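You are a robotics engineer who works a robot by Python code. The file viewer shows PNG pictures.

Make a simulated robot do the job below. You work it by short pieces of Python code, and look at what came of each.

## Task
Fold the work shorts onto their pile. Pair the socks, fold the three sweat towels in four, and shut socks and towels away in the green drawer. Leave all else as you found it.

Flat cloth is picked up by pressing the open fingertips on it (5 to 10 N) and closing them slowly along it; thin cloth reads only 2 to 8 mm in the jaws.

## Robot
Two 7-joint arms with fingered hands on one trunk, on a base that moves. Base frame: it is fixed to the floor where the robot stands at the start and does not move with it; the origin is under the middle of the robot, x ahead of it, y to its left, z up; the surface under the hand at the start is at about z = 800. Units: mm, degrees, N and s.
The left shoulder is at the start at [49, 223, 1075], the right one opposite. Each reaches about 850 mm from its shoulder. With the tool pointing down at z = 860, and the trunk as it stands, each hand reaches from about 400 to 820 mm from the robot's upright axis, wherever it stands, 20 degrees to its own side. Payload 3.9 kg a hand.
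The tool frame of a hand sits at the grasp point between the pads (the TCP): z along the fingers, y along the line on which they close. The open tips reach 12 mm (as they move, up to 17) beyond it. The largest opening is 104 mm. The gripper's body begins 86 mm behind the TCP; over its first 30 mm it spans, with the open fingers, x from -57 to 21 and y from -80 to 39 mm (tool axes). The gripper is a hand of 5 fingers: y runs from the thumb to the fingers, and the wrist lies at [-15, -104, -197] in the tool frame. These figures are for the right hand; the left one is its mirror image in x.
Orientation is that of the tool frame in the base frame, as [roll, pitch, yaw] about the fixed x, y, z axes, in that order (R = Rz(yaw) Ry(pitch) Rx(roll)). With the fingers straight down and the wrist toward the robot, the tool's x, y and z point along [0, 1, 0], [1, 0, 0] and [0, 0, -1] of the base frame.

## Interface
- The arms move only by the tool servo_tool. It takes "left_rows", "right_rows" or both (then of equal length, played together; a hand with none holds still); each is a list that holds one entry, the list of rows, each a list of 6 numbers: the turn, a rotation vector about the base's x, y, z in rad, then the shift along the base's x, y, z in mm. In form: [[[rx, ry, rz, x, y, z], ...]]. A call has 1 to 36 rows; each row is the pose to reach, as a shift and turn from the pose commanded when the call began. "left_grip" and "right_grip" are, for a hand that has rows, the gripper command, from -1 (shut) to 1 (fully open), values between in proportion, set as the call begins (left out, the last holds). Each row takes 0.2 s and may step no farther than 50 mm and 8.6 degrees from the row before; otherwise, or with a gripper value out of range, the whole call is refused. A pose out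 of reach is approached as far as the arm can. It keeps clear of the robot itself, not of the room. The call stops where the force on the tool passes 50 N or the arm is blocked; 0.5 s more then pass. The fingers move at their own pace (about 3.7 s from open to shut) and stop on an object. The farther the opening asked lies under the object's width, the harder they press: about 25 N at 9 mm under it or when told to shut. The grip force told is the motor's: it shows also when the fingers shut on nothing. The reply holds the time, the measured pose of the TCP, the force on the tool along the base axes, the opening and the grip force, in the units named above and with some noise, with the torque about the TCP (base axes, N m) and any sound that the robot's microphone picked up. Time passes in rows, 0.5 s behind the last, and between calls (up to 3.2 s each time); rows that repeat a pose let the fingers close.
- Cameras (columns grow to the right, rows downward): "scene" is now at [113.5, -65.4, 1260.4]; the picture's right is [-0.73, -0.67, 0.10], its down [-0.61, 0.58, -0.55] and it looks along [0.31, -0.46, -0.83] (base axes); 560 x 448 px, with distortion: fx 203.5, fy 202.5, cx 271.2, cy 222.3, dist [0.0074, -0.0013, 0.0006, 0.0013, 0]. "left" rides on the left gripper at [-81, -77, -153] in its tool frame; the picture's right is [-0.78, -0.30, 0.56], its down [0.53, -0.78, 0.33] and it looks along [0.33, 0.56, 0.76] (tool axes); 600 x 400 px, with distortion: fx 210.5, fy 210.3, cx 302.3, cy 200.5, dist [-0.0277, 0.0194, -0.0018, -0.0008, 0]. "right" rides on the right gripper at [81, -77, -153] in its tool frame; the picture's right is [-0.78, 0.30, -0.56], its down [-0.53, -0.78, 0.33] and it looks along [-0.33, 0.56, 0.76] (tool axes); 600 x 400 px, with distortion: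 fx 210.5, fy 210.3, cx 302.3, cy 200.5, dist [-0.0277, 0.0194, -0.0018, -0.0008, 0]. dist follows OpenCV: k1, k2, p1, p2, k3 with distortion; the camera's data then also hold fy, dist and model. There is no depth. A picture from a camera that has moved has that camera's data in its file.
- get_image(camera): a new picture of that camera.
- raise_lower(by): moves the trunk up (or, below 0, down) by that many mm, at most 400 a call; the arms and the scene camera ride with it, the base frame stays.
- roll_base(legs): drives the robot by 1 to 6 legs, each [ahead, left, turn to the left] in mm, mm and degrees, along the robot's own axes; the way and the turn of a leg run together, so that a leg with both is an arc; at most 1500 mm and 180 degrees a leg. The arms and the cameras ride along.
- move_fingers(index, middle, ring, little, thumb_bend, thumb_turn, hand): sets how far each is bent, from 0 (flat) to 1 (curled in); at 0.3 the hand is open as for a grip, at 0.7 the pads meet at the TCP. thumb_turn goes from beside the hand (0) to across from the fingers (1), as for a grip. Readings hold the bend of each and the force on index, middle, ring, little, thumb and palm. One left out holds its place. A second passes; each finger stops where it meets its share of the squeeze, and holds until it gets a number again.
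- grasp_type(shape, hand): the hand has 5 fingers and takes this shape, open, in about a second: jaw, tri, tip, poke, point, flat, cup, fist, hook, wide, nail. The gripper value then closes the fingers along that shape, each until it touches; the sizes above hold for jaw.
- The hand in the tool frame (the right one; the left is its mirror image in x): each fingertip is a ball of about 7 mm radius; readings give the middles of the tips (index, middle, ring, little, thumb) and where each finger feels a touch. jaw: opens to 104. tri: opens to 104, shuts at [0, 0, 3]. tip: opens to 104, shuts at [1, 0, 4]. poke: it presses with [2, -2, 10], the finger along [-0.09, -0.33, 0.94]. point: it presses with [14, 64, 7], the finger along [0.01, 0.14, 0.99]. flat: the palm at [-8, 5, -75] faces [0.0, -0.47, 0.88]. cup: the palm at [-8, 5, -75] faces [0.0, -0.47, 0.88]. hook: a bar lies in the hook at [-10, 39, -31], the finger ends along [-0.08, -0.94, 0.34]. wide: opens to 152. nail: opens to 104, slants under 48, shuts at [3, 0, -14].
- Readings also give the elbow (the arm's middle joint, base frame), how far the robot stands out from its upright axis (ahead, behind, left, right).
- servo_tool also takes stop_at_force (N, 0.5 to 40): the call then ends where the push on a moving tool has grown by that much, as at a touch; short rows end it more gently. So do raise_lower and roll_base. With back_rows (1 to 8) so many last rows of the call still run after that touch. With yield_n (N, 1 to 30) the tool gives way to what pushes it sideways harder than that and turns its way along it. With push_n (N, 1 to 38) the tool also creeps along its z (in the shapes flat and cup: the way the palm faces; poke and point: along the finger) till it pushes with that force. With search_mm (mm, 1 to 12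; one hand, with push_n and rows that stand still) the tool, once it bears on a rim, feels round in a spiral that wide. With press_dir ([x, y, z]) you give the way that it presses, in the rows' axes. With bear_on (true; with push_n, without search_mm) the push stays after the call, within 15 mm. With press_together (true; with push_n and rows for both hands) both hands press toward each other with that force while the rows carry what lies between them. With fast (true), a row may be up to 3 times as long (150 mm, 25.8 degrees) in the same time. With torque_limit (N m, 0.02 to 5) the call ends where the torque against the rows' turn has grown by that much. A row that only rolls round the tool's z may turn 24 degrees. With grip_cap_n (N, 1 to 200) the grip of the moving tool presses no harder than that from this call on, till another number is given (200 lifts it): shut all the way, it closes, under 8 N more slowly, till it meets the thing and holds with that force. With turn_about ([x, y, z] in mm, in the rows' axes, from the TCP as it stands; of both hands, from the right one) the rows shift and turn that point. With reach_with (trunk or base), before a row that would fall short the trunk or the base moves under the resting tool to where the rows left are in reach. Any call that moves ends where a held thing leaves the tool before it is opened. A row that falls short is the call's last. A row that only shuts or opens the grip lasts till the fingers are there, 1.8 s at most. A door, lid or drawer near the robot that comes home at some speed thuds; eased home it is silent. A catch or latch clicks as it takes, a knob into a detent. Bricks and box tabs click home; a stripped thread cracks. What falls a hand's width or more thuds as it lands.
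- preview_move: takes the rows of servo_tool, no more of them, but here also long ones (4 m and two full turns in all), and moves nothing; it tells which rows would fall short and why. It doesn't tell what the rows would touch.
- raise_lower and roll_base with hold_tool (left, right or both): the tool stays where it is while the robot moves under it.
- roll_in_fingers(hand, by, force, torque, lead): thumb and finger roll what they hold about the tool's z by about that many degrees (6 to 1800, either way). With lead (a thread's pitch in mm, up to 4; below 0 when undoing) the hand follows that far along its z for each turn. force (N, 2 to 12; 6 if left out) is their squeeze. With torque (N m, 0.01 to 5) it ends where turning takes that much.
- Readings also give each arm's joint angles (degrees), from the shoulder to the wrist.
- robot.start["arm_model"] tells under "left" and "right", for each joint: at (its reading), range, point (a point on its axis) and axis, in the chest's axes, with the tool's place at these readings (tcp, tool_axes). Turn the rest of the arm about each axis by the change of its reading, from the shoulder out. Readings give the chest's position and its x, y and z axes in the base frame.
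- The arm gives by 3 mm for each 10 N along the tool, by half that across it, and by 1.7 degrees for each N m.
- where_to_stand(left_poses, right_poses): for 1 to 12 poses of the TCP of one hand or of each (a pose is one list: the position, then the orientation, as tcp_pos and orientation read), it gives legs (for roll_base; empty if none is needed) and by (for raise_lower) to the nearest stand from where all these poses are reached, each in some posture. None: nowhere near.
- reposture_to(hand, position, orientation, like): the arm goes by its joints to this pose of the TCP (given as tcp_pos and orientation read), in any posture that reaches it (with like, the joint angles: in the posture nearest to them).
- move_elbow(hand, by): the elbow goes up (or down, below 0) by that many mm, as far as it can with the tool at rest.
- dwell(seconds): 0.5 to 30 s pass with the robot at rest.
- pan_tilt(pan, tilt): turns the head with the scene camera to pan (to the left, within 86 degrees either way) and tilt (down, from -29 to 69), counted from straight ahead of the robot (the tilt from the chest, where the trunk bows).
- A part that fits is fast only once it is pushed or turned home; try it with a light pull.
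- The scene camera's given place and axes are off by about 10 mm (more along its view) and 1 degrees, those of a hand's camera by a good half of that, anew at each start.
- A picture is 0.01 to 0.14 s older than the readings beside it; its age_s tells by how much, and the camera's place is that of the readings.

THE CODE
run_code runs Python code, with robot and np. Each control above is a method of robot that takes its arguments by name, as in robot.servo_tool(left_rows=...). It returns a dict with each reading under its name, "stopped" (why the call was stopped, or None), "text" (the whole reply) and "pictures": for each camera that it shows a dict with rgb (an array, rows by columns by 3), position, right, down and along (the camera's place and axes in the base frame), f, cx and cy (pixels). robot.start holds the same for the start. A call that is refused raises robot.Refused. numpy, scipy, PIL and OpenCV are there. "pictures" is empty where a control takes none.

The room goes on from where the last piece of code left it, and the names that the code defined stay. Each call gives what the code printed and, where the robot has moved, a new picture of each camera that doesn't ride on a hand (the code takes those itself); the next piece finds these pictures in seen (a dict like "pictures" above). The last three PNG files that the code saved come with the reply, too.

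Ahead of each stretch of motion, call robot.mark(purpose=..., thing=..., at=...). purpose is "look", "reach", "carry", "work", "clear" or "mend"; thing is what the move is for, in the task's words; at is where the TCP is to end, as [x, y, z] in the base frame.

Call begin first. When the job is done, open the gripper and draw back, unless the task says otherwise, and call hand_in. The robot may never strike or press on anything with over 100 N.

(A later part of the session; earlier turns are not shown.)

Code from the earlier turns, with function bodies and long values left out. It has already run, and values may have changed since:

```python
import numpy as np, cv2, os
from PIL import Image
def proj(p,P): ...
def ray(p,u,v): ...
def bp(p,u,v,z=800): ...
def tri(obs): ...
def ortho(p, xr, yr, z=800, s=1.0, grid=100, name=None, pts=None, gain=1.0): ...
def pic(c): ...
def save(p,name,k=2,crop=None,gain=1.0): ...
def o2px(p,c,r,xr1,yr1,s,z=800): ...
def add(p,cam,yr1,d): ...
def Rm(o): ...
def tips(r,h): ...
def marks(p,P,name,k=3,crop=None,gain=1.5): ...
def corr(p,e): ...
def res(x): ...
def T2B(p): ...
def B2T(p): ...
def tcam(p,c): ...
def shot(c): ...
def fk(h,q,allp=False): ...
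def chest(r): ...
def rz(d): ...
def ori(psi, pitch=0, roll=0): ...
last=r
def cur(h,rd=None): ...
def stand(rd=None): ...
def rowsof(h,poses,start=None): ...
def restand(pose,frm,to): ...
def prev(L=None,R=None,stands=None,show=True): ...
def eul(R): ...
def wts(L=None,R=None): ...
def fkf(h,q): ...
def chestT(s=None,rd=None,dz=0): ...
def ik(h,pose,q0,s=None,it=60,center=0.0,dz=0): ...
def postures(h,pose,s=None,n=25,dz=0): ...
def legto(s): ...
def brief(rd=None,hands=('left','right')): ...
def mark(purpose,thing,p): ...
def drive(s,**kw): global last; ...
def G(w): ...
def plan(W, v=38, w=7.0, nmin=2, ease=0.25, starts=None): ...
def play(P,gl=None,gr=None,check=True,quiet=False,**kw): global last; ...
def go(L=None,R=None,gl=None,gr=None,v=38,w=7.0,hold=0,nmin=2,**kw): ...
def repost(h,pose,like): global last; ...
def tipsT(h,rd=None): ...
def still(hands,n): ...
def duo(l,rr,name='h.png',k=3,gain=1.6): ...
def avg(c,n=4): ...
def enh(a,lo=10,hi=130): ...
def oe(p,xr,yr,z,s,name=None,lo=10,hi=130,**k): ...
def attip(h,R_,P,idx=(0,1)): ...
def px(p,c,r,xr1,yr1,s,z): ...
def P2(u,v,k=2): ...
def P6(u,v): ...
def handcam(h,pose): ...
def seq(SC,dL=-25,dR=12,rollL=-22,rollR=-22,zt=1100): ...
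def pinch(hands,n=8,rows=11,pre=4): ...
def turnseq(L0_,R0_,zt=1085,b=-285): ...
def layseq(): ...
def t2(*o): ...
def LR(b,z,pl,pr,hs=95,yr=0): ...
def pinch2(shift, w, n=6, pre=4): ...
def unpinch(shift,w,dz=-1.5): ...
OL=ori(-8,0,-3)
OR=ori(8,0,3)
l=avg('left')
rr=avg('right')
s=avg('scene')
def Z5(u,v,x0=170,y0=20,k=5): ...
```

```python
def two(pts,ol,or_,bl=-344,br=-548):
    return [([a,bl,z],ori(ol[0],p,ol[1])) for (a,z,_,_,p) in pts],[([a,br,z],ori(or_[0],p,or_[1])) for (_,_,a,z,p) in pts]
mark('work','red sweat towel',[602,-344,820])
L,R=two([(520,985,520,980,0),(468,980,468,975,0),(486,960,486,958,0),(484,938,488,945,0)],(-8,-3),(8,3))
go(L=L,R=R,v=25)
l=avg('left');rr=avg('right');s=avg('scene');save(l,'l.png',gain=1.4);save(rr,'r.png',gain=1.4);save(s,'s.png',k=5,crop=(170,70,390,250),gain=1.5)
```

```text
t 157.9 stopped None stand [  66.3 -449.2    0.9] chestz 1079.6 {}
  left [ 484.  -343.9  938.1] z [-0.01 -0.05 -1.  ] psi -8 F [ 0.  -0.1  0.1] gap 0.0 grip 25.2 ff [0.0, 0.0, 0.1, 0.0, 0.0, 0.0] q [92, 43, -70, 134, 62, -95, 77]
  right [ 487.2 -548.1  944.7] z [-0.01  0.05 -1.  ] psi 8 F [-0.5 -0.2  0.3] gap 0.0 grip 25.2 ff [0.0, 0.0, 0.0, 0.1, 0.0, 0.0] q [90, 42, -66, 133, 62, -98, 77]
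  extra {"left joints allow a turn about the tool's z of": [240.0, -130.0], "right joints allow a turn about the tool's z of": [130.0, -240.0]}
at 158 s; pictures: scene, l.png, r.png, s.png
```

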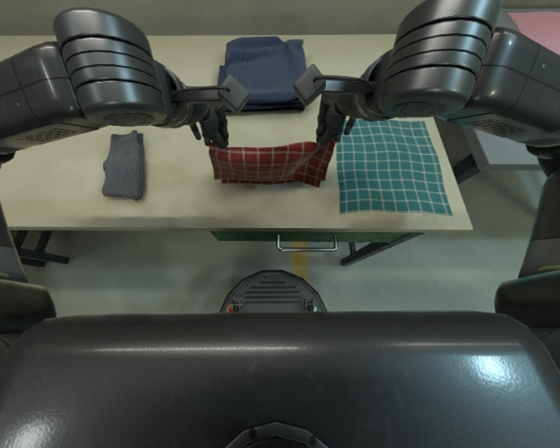

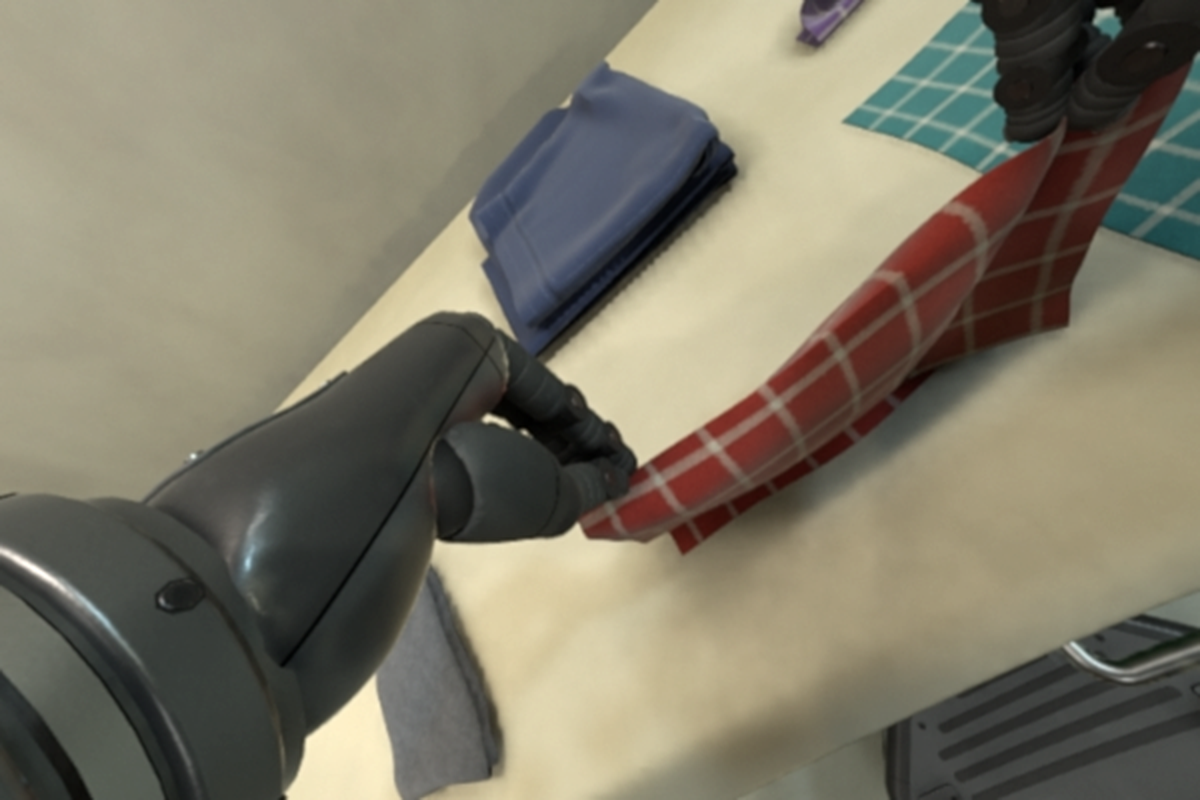

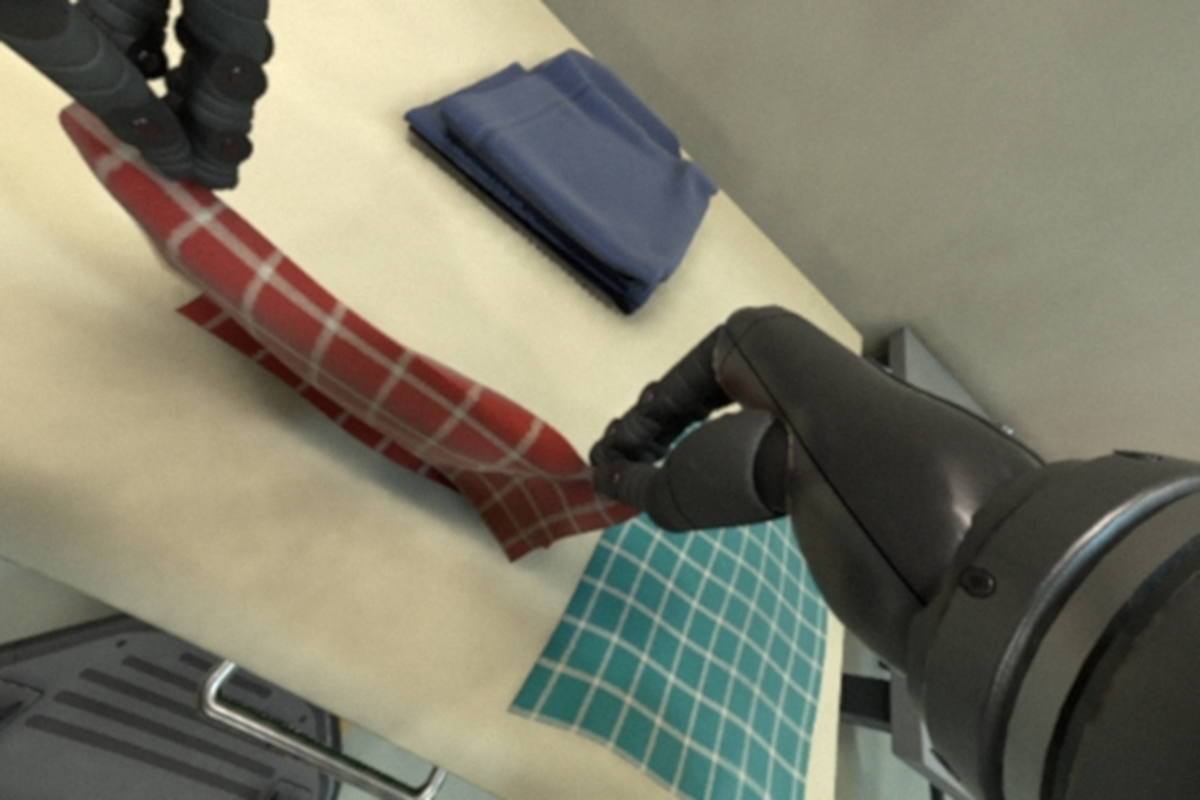

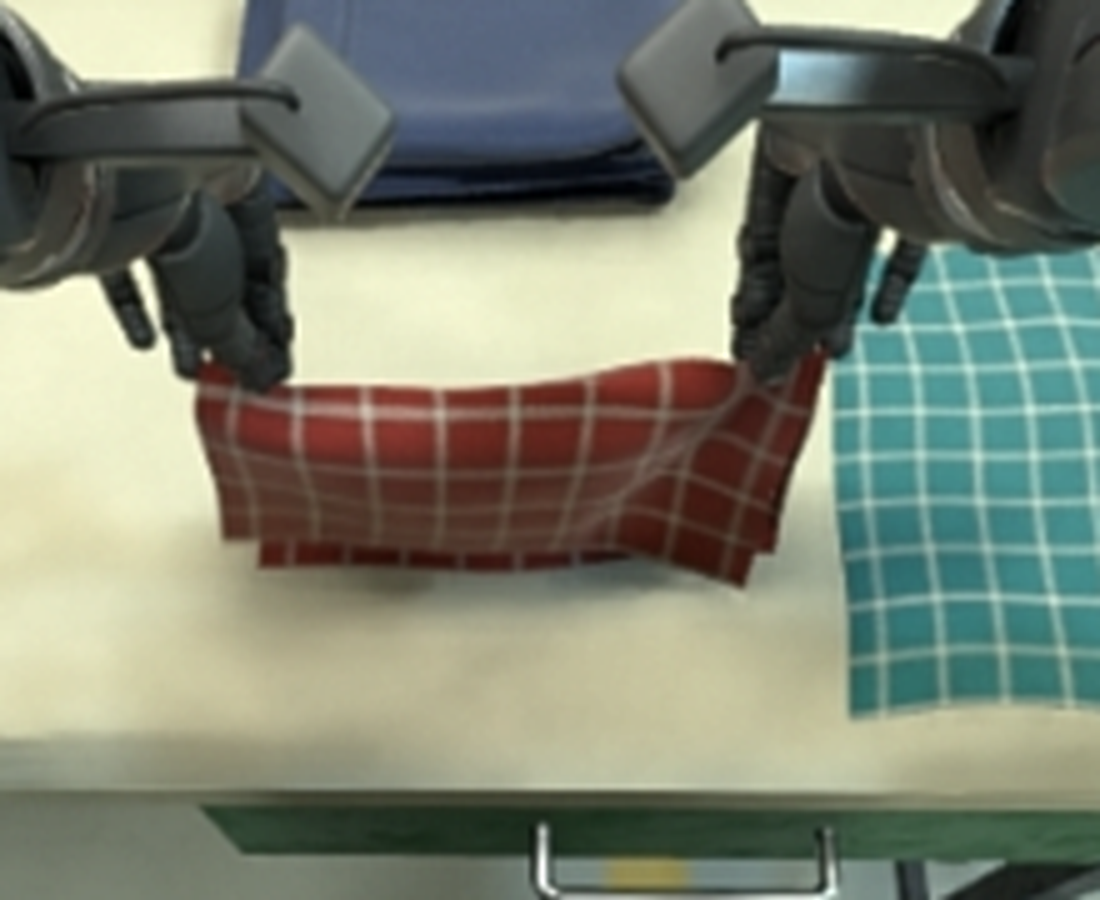

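```python
L,R=two([(520,905,527,912,-3),(575,852,585,857,-6),(606,824,618,824,-8)],(-8,-3),(8,3))
go(L=L,R=R,v=22)
l=avg('left');rr=avg('right');s=avg('scene')
_=ortho(s,(400,750),(-650,-250),z=803,s=2.6,name='o0.png',gain=1.4,grid=50)
duo(l,rr,gain=1.4)
```

```text
t 161.7 stopped None stand [  66.3 -449.2    0.9] chestz 1078.6 {}
  left [ 605.9 -343.7  823.7] z [-0.14 -0.04 -0.99] psi -8 F [-0.2 -0.5  0.6] gap 0.0 grip 25.1 ff [0.1, 0.1, 0.1, 0.1, 0.1, 0.1] q [84, 36, -79, 102, 57, -76, 58]
  right [ 618.2 -547.6  824.1] z [-0.14  0.04 -0.99] psi 8 F [-0.5  0.3  0.3] gap 0.0 grip 25.0 ff [0.1, 0.0, 0.0, 0.0, 0.0, 0.0] q [81, 36, -74, 100, 55, -78, 57]
  extra {"left joints allow a turn about the tool's z of": [140.0, -150.0], "right joints allow a turn about the tool's z of": [140.0, -140.0]}
at 162 s; pictures: scene, o0.png, h.png
```

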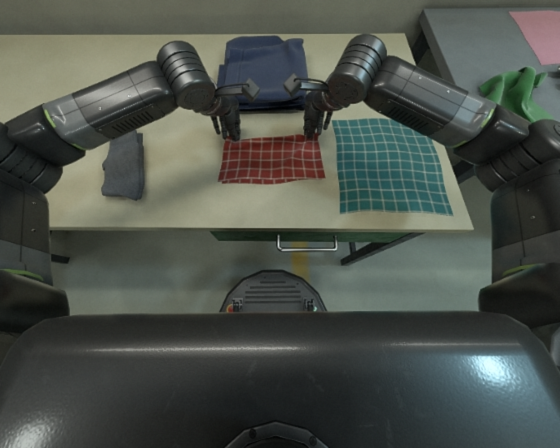

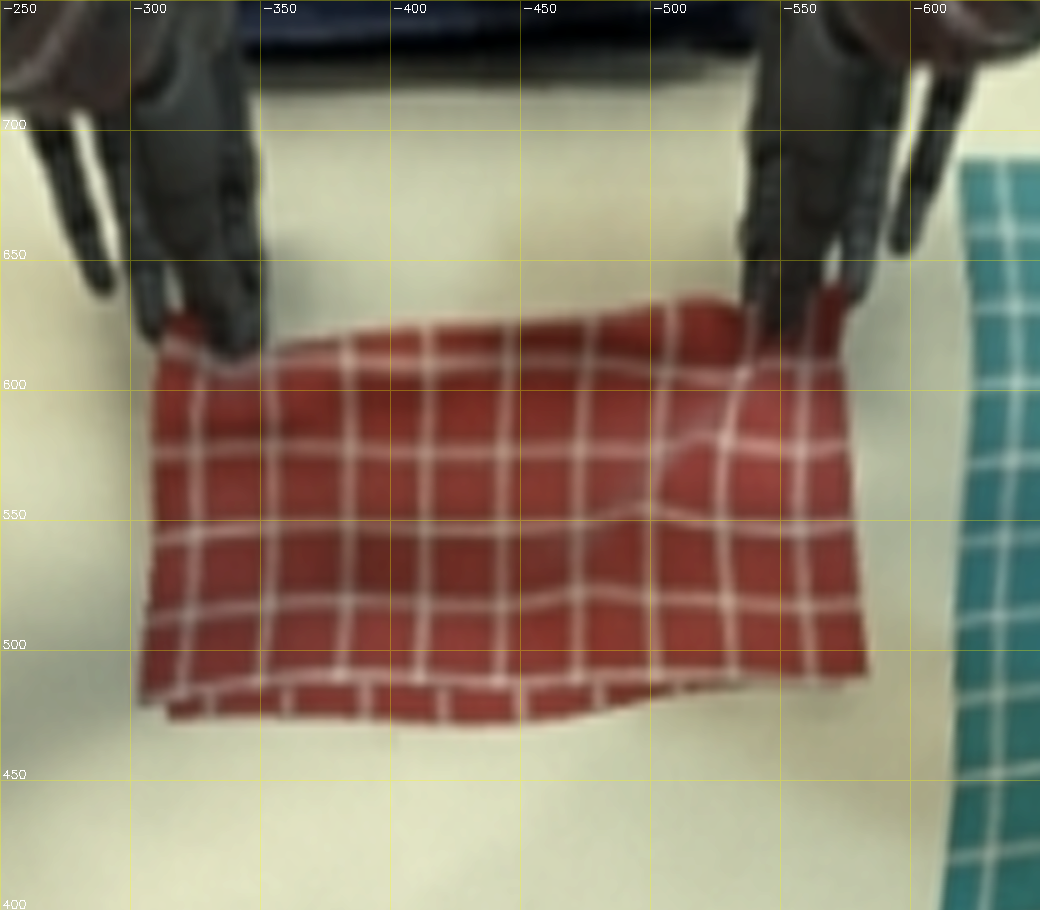

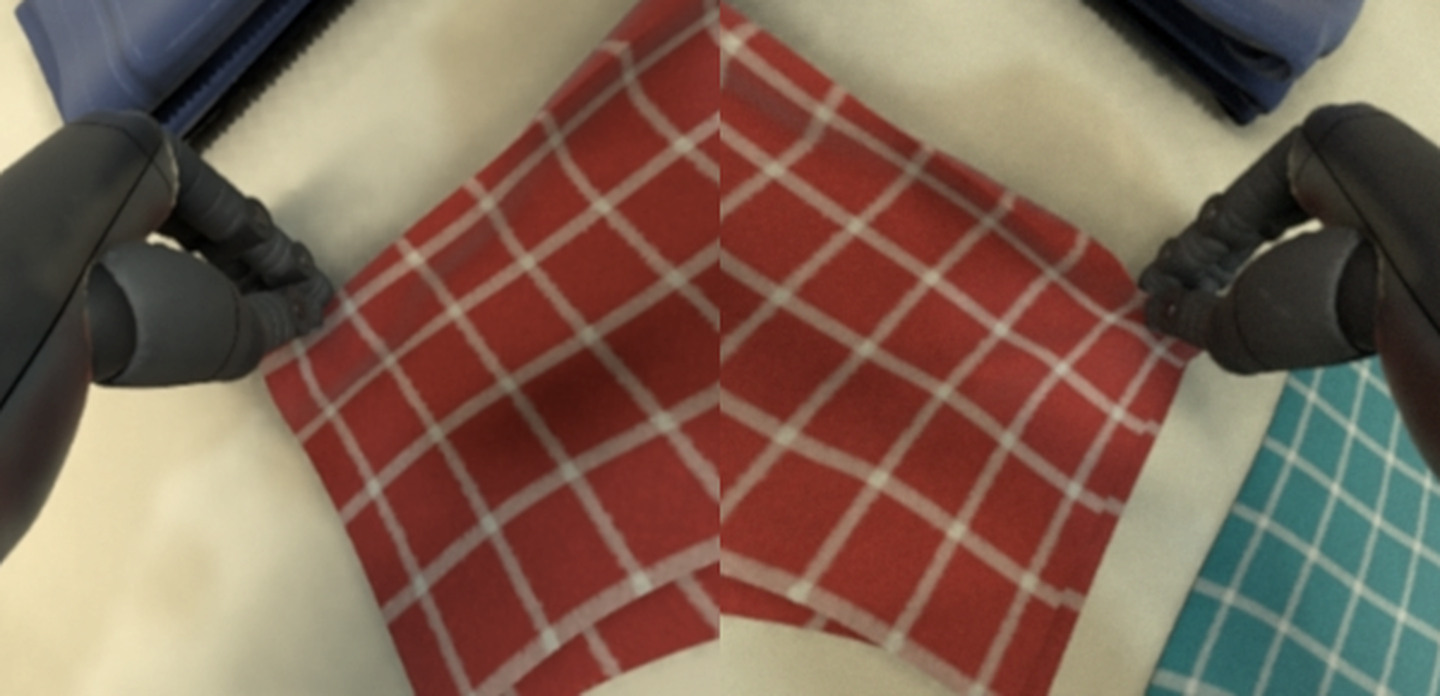

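```python
mark('clear','red sweat towel',[640,-344,875])
unpinch({'left':15,'right':15},40,dz=-2)
pl,Rl=cur('left');pr,Rr=cur('right')
go(L=[(pl+[20,0,4],Rl),(pl+[28,0,55],ori(-20,-4,-3))],R=[(pr+[20,0,4],Rr),(pr+[28,0,55],ori(20,-4,3))],v=22)
l=avg('left');rr=avg('right');s=avg('scene')
_=ortho(s,(400,750),(-650,-250),z=803,s=2.6,name='o0.png',gain=1.4,grid=50)
save(l,'l.png',gain=1.4);save(rr,'r.png',gain=1.4)
```

```text
t 163.6 stopped None stand [  66.3 -449.2    0.9] chestz 1078.6 {}
  left [ 620.4 -345.8  821.9] z [-0.14 -0.04 -0.99] psi -8 F [-0.4  0.   0.3] gap 40.1 grip 0.0 ff [0.1, 0.0, 0.1, 0.0, 0.0, 0.0] q [84, 35, -78, 98, 57, -76, 57]
  right [ 633.4 -545.8  822.4] z [-0.14  0.04 -0.99] psi 8 F [-0.3 -0.1  0.4] gap 40.8 grip 0.0 ff [0.1, 0.0, 0.0, 0.1, 0.0, 0.0] q [81, 34, -74, 97, 55, -77, 55]
  extra {"left joints allow a turn about the tool's z of": [130.0, -130.0], "right joints allow a turn about the tool's z of": [130.0, -120.0]}
t 165.1 stopped None stand [  66.3 -449.2    0.9] chestz 1079.6 {}
  left [ 648.8 -345.9  876.7] z [-0.08 -0.02 -1.  ] psi -20 F [0.  0.  0.1] gap 40.1 grip 0.1 ff [0.0, 0.0, 0.0, 0.0, 0.0, 0.0] q [88, 34, -75, 94, 64, -72, 39]
  right [ 661.  -546.   876.5] z [-0.08  0.01 -1.  ] psi 20 F [-0.3  0.1  0.3] gap 40.8 grip 0.1 ff [0.0, 0.1, 0.0, 0.1, 0.0, 0.1] q [86, 34, -72, 92, 62, -74, 38]
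  extra {"left joints allow a turn about the tool's z of": [110.0, -130.0], "right joints allow a turn about the tool's z of": [130.0, -100.0]}
at 165 s; pictures: scene, o0.png, l.png, r.png
```

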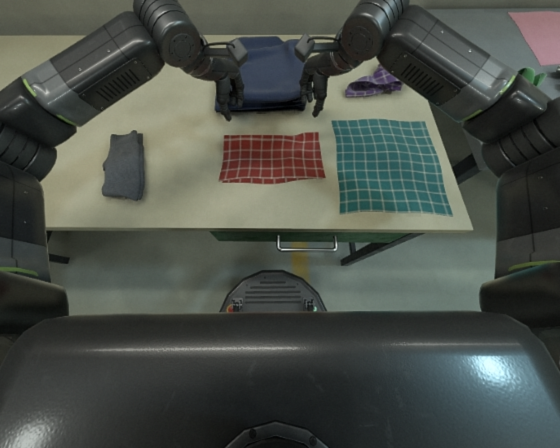

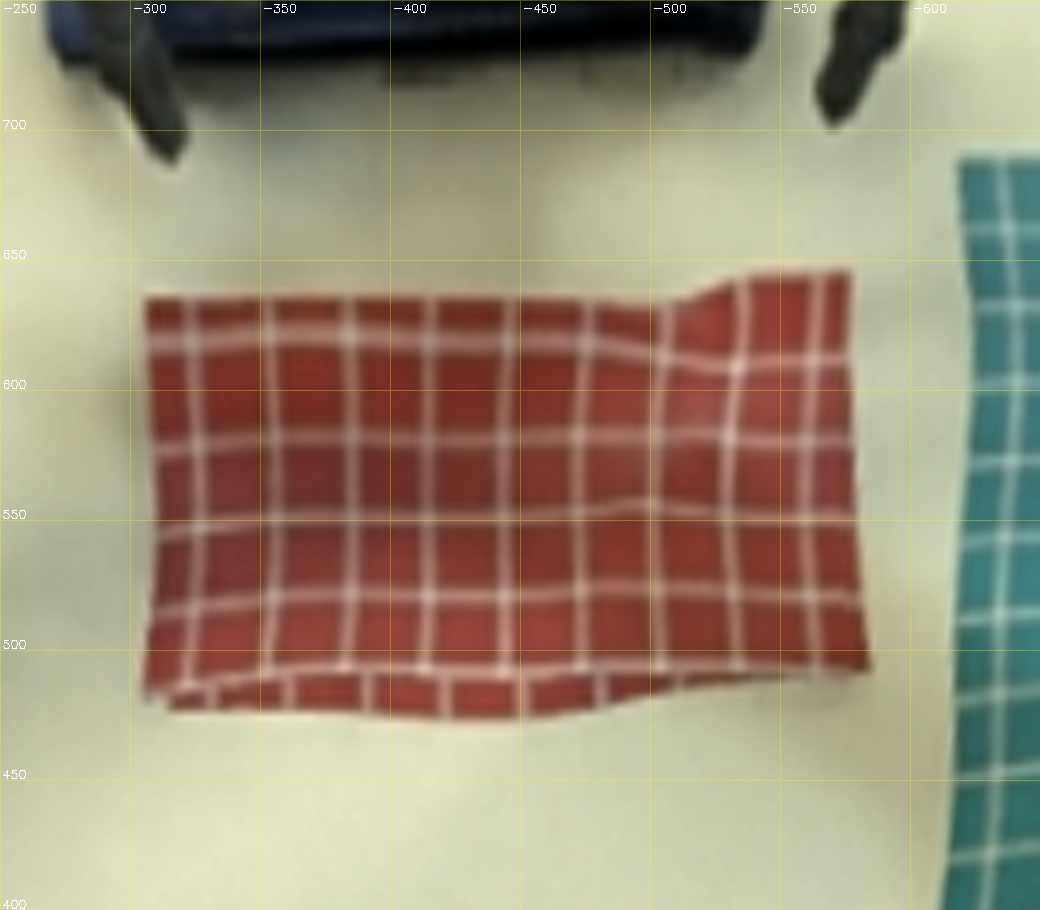

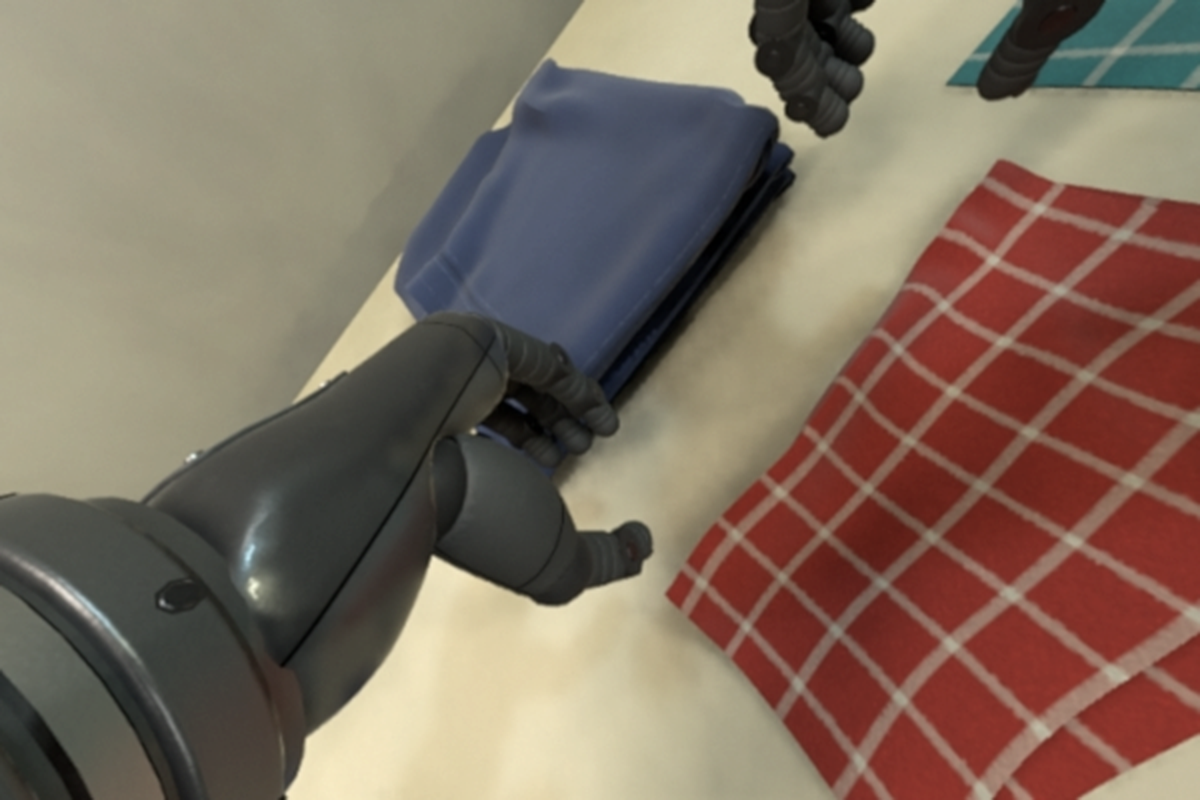

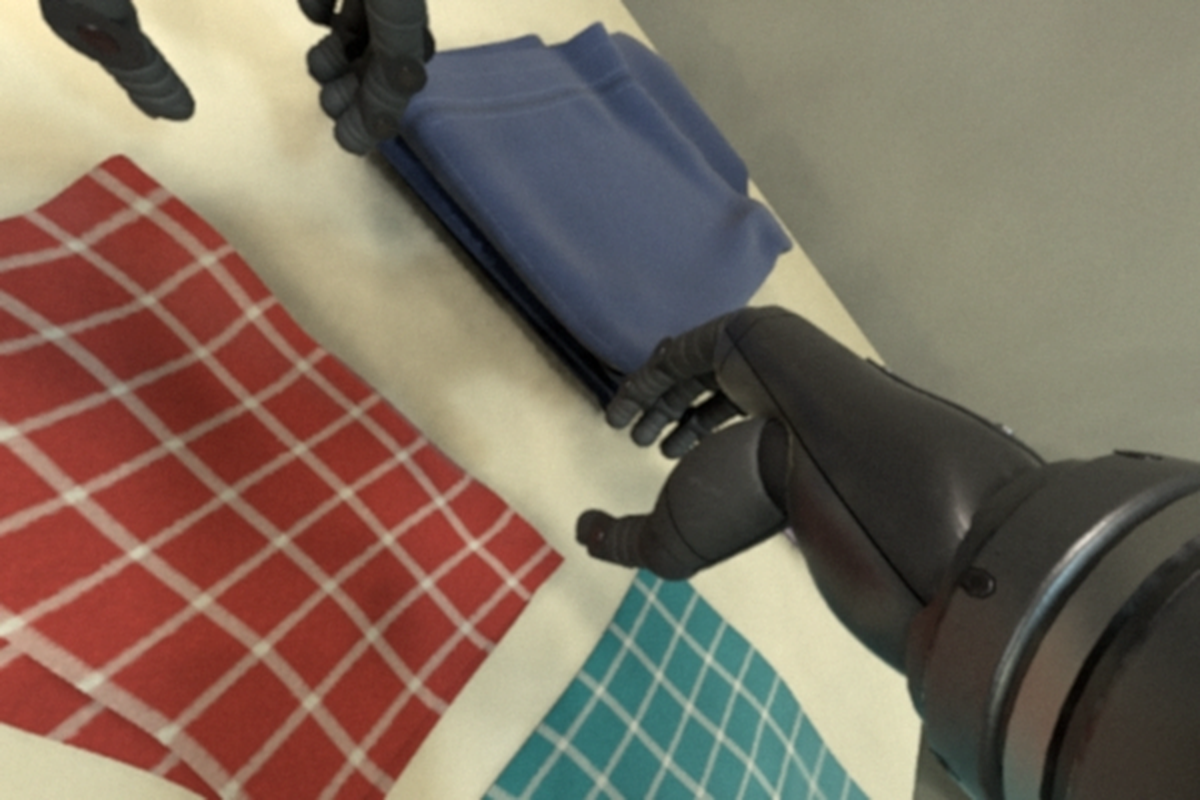

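```python
S_=stand();SD=np.array([50,-250,0.])
for far in('right','left'):
    aL,aR=(505,600) if far=='right' else (600,505)
    oL,oR=ori(-90),ori(90)
    L=[([aL,-400,880],ori(-70)),([aL,-444,850],oL),([aL,-444,815],oL),([aL,-444,970],oL),([aL,-245,970],oL),([aL-85,-300,950],oL),([aL-85,-165,822],oL)]
    R=[([aR,-490,880],ori(70)),([aR,-444,850],oR),([aR,-444,815],oR),([aR,-444,970],oR),([aR,-245,970],oR),([aR-85,-300,950],oR),([aR-85,-165,822],oR)]
    o=prev(L,R,[S_]*4+[SD]*3,show=False);print(far,{k:v[:200] for k,v in o.items() if 'short' in k})
```

```text
right {}
left {}
at 165 s; pictures: scene
```

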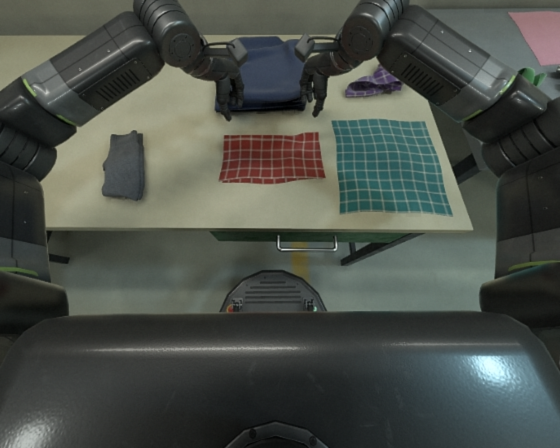

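```python
oL,oR=ori(-90),ori(90)
mark('reach','red sweat towel',[506,-444,815])
go(L=[([540,-390,880],ori(-62)),([506,-444,858],oL),([506,-444,832],oL)],R=[([625,-500,880],ori(62)),([601,-444,858],oR),([601,-444,832],oR)],gl=G(50),gr=G(50),v=35,w=8)
l=avg('left');rr=avg('right');s=avg('scene')
a=ortho(l,(450,660),(-600,-290),z=804,s=2.2,gain=1.5,grid=50,pts=np.vstack([tipsT('left'),tipsT('right')]));b=ortho(rr,(450,660),(-600,-290),z=804,s=2.2,gain=1.5,grid=50,pts=np.vstack([tipsT('left'),tipsT('right')]))
Image.fromarray(np.hstack([a,b])).save('o0.png')
```

```text
t 167.8 stopped None stand [  66.3 -449.2    0.9] chestz 1078.6 {}
  left [ 506.  -444.4  831.9] z [-0. -0. -1.] psi -90 F [0.1 0.  0.2] gap 49.2 grip 0.2 ff [0.0, 0.1, 0.0, 0.1, 0.0, 0.0] q [80, 31, -75, 103, 91, -64, -24]
  right [ 600.8 -443.5  831.9] z [-0.01 -0.   -1.  ] psi 90 F [-0.5  0.2  0.4] gap 50.4 grip 0.0 ff [0.1, 0.1, 0.1, 0.0, 0.0, 0.1] q [80, 22, -69, 79, 94, -71, -39]
  extra {"left joints allow a turn about the tool's z of": [80.0, -180.0], "right joints allow a turn about the tool's z of": [90.0, -80.0]}
at 168 s; pictures: scene, o0.png
```

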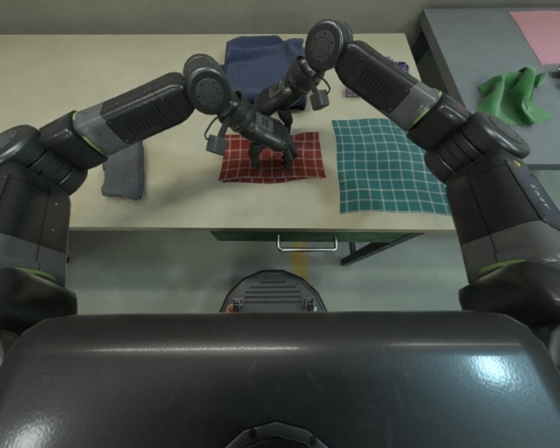

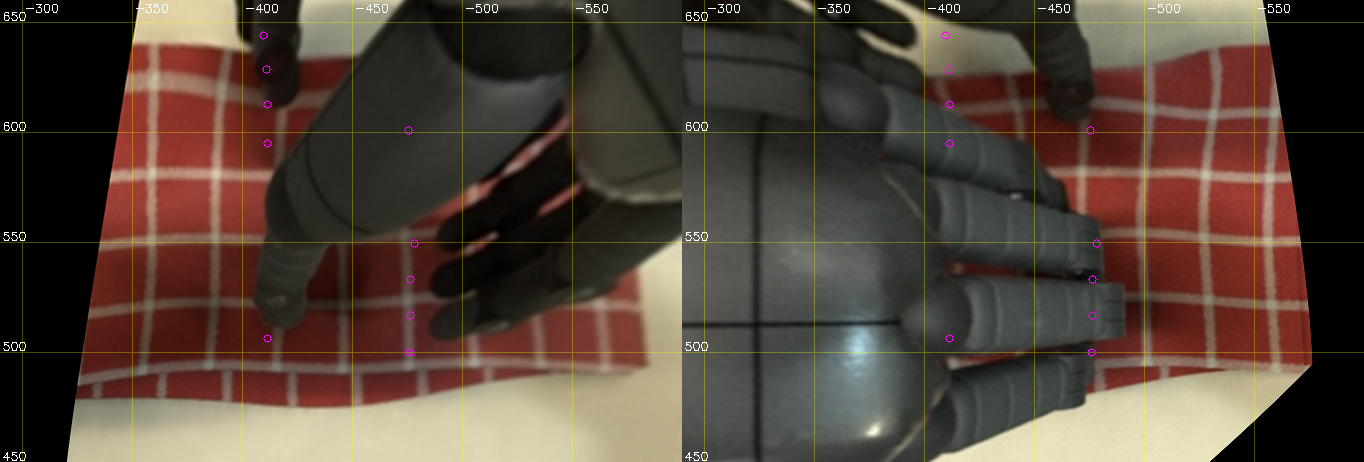

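```python
go(L=[([509,-444,817],oL)],R=[([603,-444,817],oR)],nmin=3,quiet=True)
pinch2({'left':0,'right':0},50,n=7)
mark('work','red sweat towel',[430,-444,965])
go(L=[([510,-444,880],oL),([505,-444,950],oL),([480,-444,965],oL)],R=[([602,-444,880],oR),([597,-444,950],oR),([572,-444,965],oR)],v=28)
print(last['left_fingertips'],last['right_fingertips'])
l=avg('left');rr=avg('right');s=avg('scene');save(l,'l.png',gain=1.4);save(rr,'r.png',gain=1.4);save(s,'s.png',k=5,crop=(170,50,390,230),gain=1.5)
```

```text
t 174.9 stopped None stand [  66.4 -449.2    0.9] chestz 1078.7 {}
  left [ 510.7 -444.1  813.2] z [ 0.   -0.01 -1.  ] psi -90 F [ 2.7 -0.6  7.1] gap 0.0 grip 25.6 ff [0.0, 0.1, 0.0, 0.0, 0.1, 0.0] q [78, 31, -76, 102, 90, -63, -26]
  right [ 603.5 -444.1  813.3] z [ 0. -0. -1.] psi 90 F [-1.4 -1.2  7.5] gap 0.0 grip 25.2 ff [0.1, 0.0, 0.0, 0.0, 0.0, 0.0] q [78, 22, -69, 78, 92, -70, -41]
  extra {'left_mean force': [2.02, -0.71, 6.77], 'right_mean force': [-1.44, -0.92, 6.89], "left joints allow a turn about the tool's z of": [80.0, -170.0], "right joints allow a turn about the tool's z of": [90.0, -70.0]}
t 176.7 stopped None stand [  66.3 -449.2    0.9] chestz 1080.1 {}
  left [ 477.9 -442.9  961.9] z [ 0.    0.01 -1.  ] psi -90 F [ 2.3 -0.3  0.1] gap 0.0 grip 24.6 ff [0.0, 0.1, 0.0, 0.2, 0.0, 0.1] q [93, 31, -68, 108, 101, -75, -15]
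  right [ 571.1 -444.5  962. ] z [ 0.    0.01 -1.  ] psi 90 F [-2.3  0.8  0.1] gap 0.0 grip 24.8 ff [0.0, 0.0, 0.0, 0.1, 0.0, 0.0] q [90, 23, -63, 86, 98, -80, -28]
  extra {"left joints allow a turn about the tool's z of": [80.0, -200.0], "right joints allow a turn about the tool's z of": [90.0, -80.0]}
[[-9.8, 5.5, 4.0], [11.7, 5.6, 4.0], [28.6, 1.3, 1.1], [43.5, 2.3, -12.2], [-0.6, -7.0, 2.3]] [[6.4, 3.1, 4.0], [-10.8, 3.1, 3.8], [-28.5, -1.4, -0.2], [-43.6, 2.4, -11.9], [0.6, -11.6, 4.2]]
at 177 s; pictures: scene, l.png, r.png, s.png
```

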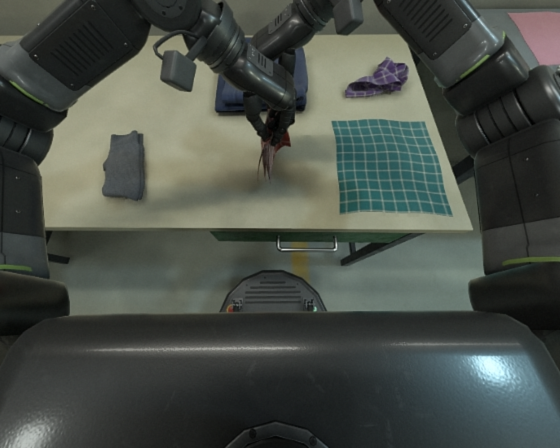

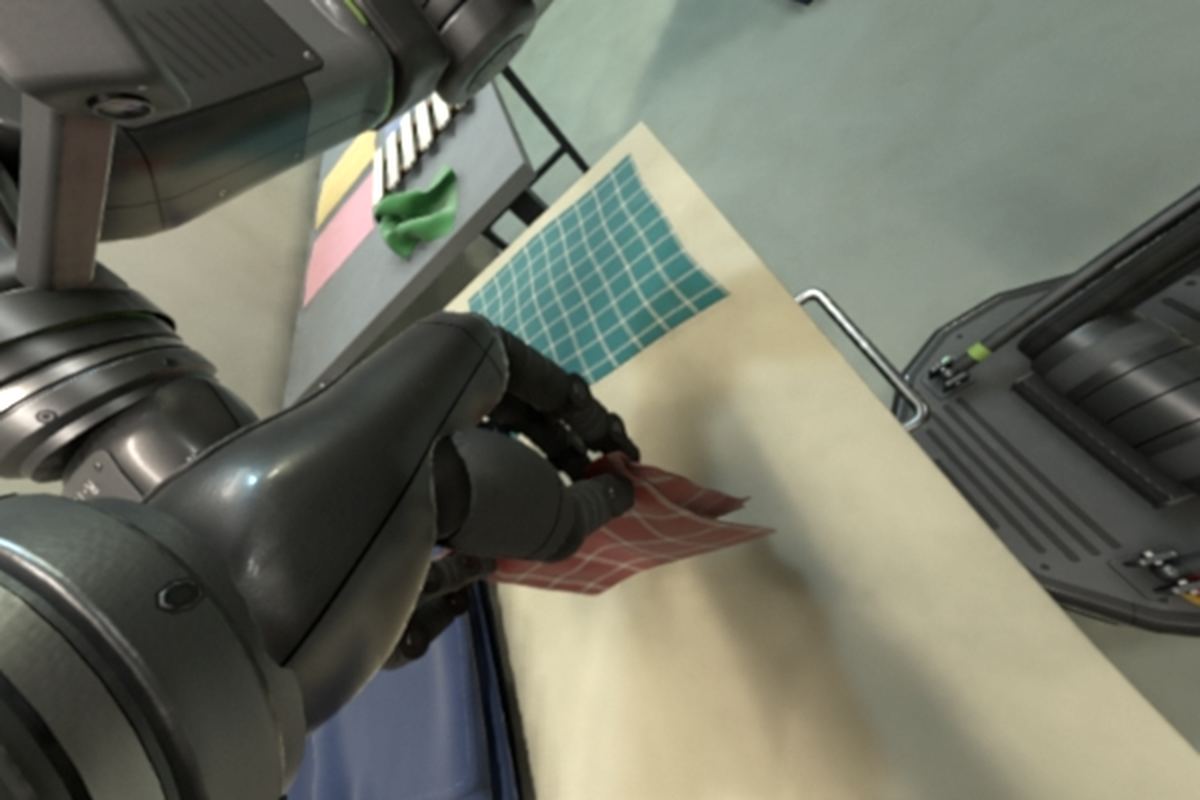

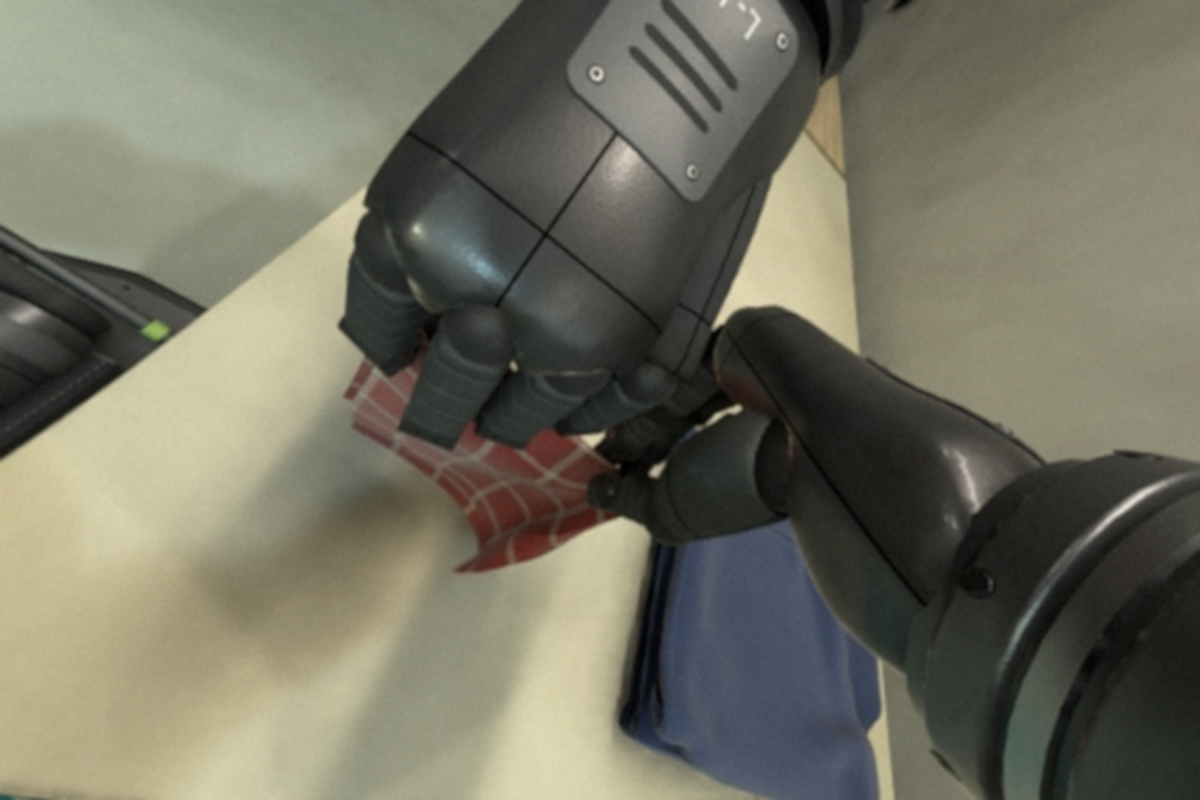

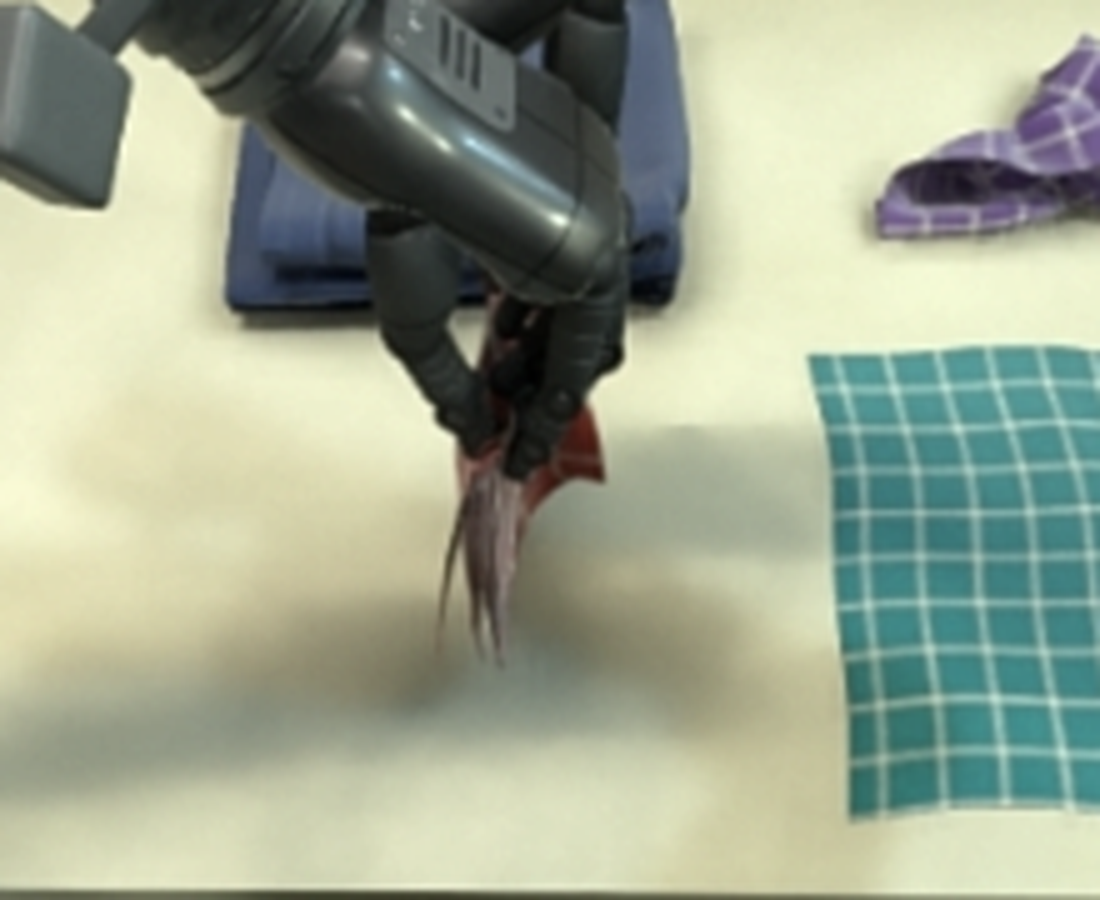

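```python
mark('work','red sweat towel',[430,-178,823])
drive([30,-320,0])
def lay2(a,b0,sgn,z0=800,Lh=125,gap=92,v=20,pitch=8):
    # near = left hand, far = right hand; ends touch at b0, fold goes sgn*b
    pts=[(-6,Lh+25),(10,Lh+8),(45,Lh-22),(Lh-32,50),(Lh,23)]
    L=[([a,b0+sgn*d,z0+z],ori(-90,pitch*sgn*f)) for (d,z),f in zip(pts,(0,.2,.5,.8,1))]
    R=[([a+gap,b0+sgn*d,z0+z],ori(90,-pitch*sgn*f)) for (d,z),f in zip(pts,(0,.2,.5,.8,1))]
    return L,R
L,R=lay2(430,-305,1,pitch=0)
go(L=L,R=R,v=20)
l=avg('left');rr=avg('right');s=avg('scene');save(l,'l.png',gain=1.4);save(rr,'r.png',gain=1.4)
_=ortho(s,(350,650),(-400,-50),z=805,s=2.8,name='o0.png',gain=1.4,grid=50)
```

```text
t 178.9 stopped None stand [  26.6 -315.8   -0.1] chestz 1080.1 {}
  left [ 442.8 -318.7  961.3] z [-0.    0.01 -1.  ] psi -91 F [ 2.2 -0.6  0.1] gap 0.0 grip 24.7 ff [0.1, 0.0, 0.0, 0.0, 0.0, 0.1] q [92, 31, -68, 108, 101, -75, -15]
  right [ 535.9 -321.5  961.3] z [-0.    0.01 -1.  ] psi 89 F [-2.3  1.   0.3] gap 0.0 grip 25.5 ff [0.0, 0.0, 0.0, 0.0, 0.1, 0.0] q [90, 23, -63, 86, 98, -80, -28]
t 181.5 stopped None stand [  26.6 -315.8   -0.1] chestz 1080.6 {}
  left [ 429.6 -179.1  823.7] z [ 0.01 -0.01 -1.  ] psi -90 F [ 1.5 -0.8  0.9] gap 0.0 grip 25.0 ff [0.1, 0.0, 0.1, 0.1, 0.1, 0.0] q [73, 57, -70, 116, 99, -64, -37]
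  right [ 521.6 -179.2  823.6] z [-0. -0. -1.] psi 90 F [-1.5  0.5  1.6] gap 0.0 grip 24.6 ff [0.0, 0.0, 0.1, 0.0, 0.0, 0.0] q [80, 4, -74, 74, 85, -65, -27]
  extra {"left joints allow a turn about the tool's z of": [80.0, -170.0], "right joints allow a turn about the tool's z of": [90.0, -60.0]}
at 182 s; pictures: scene, l.png, r.png, o0.png
```

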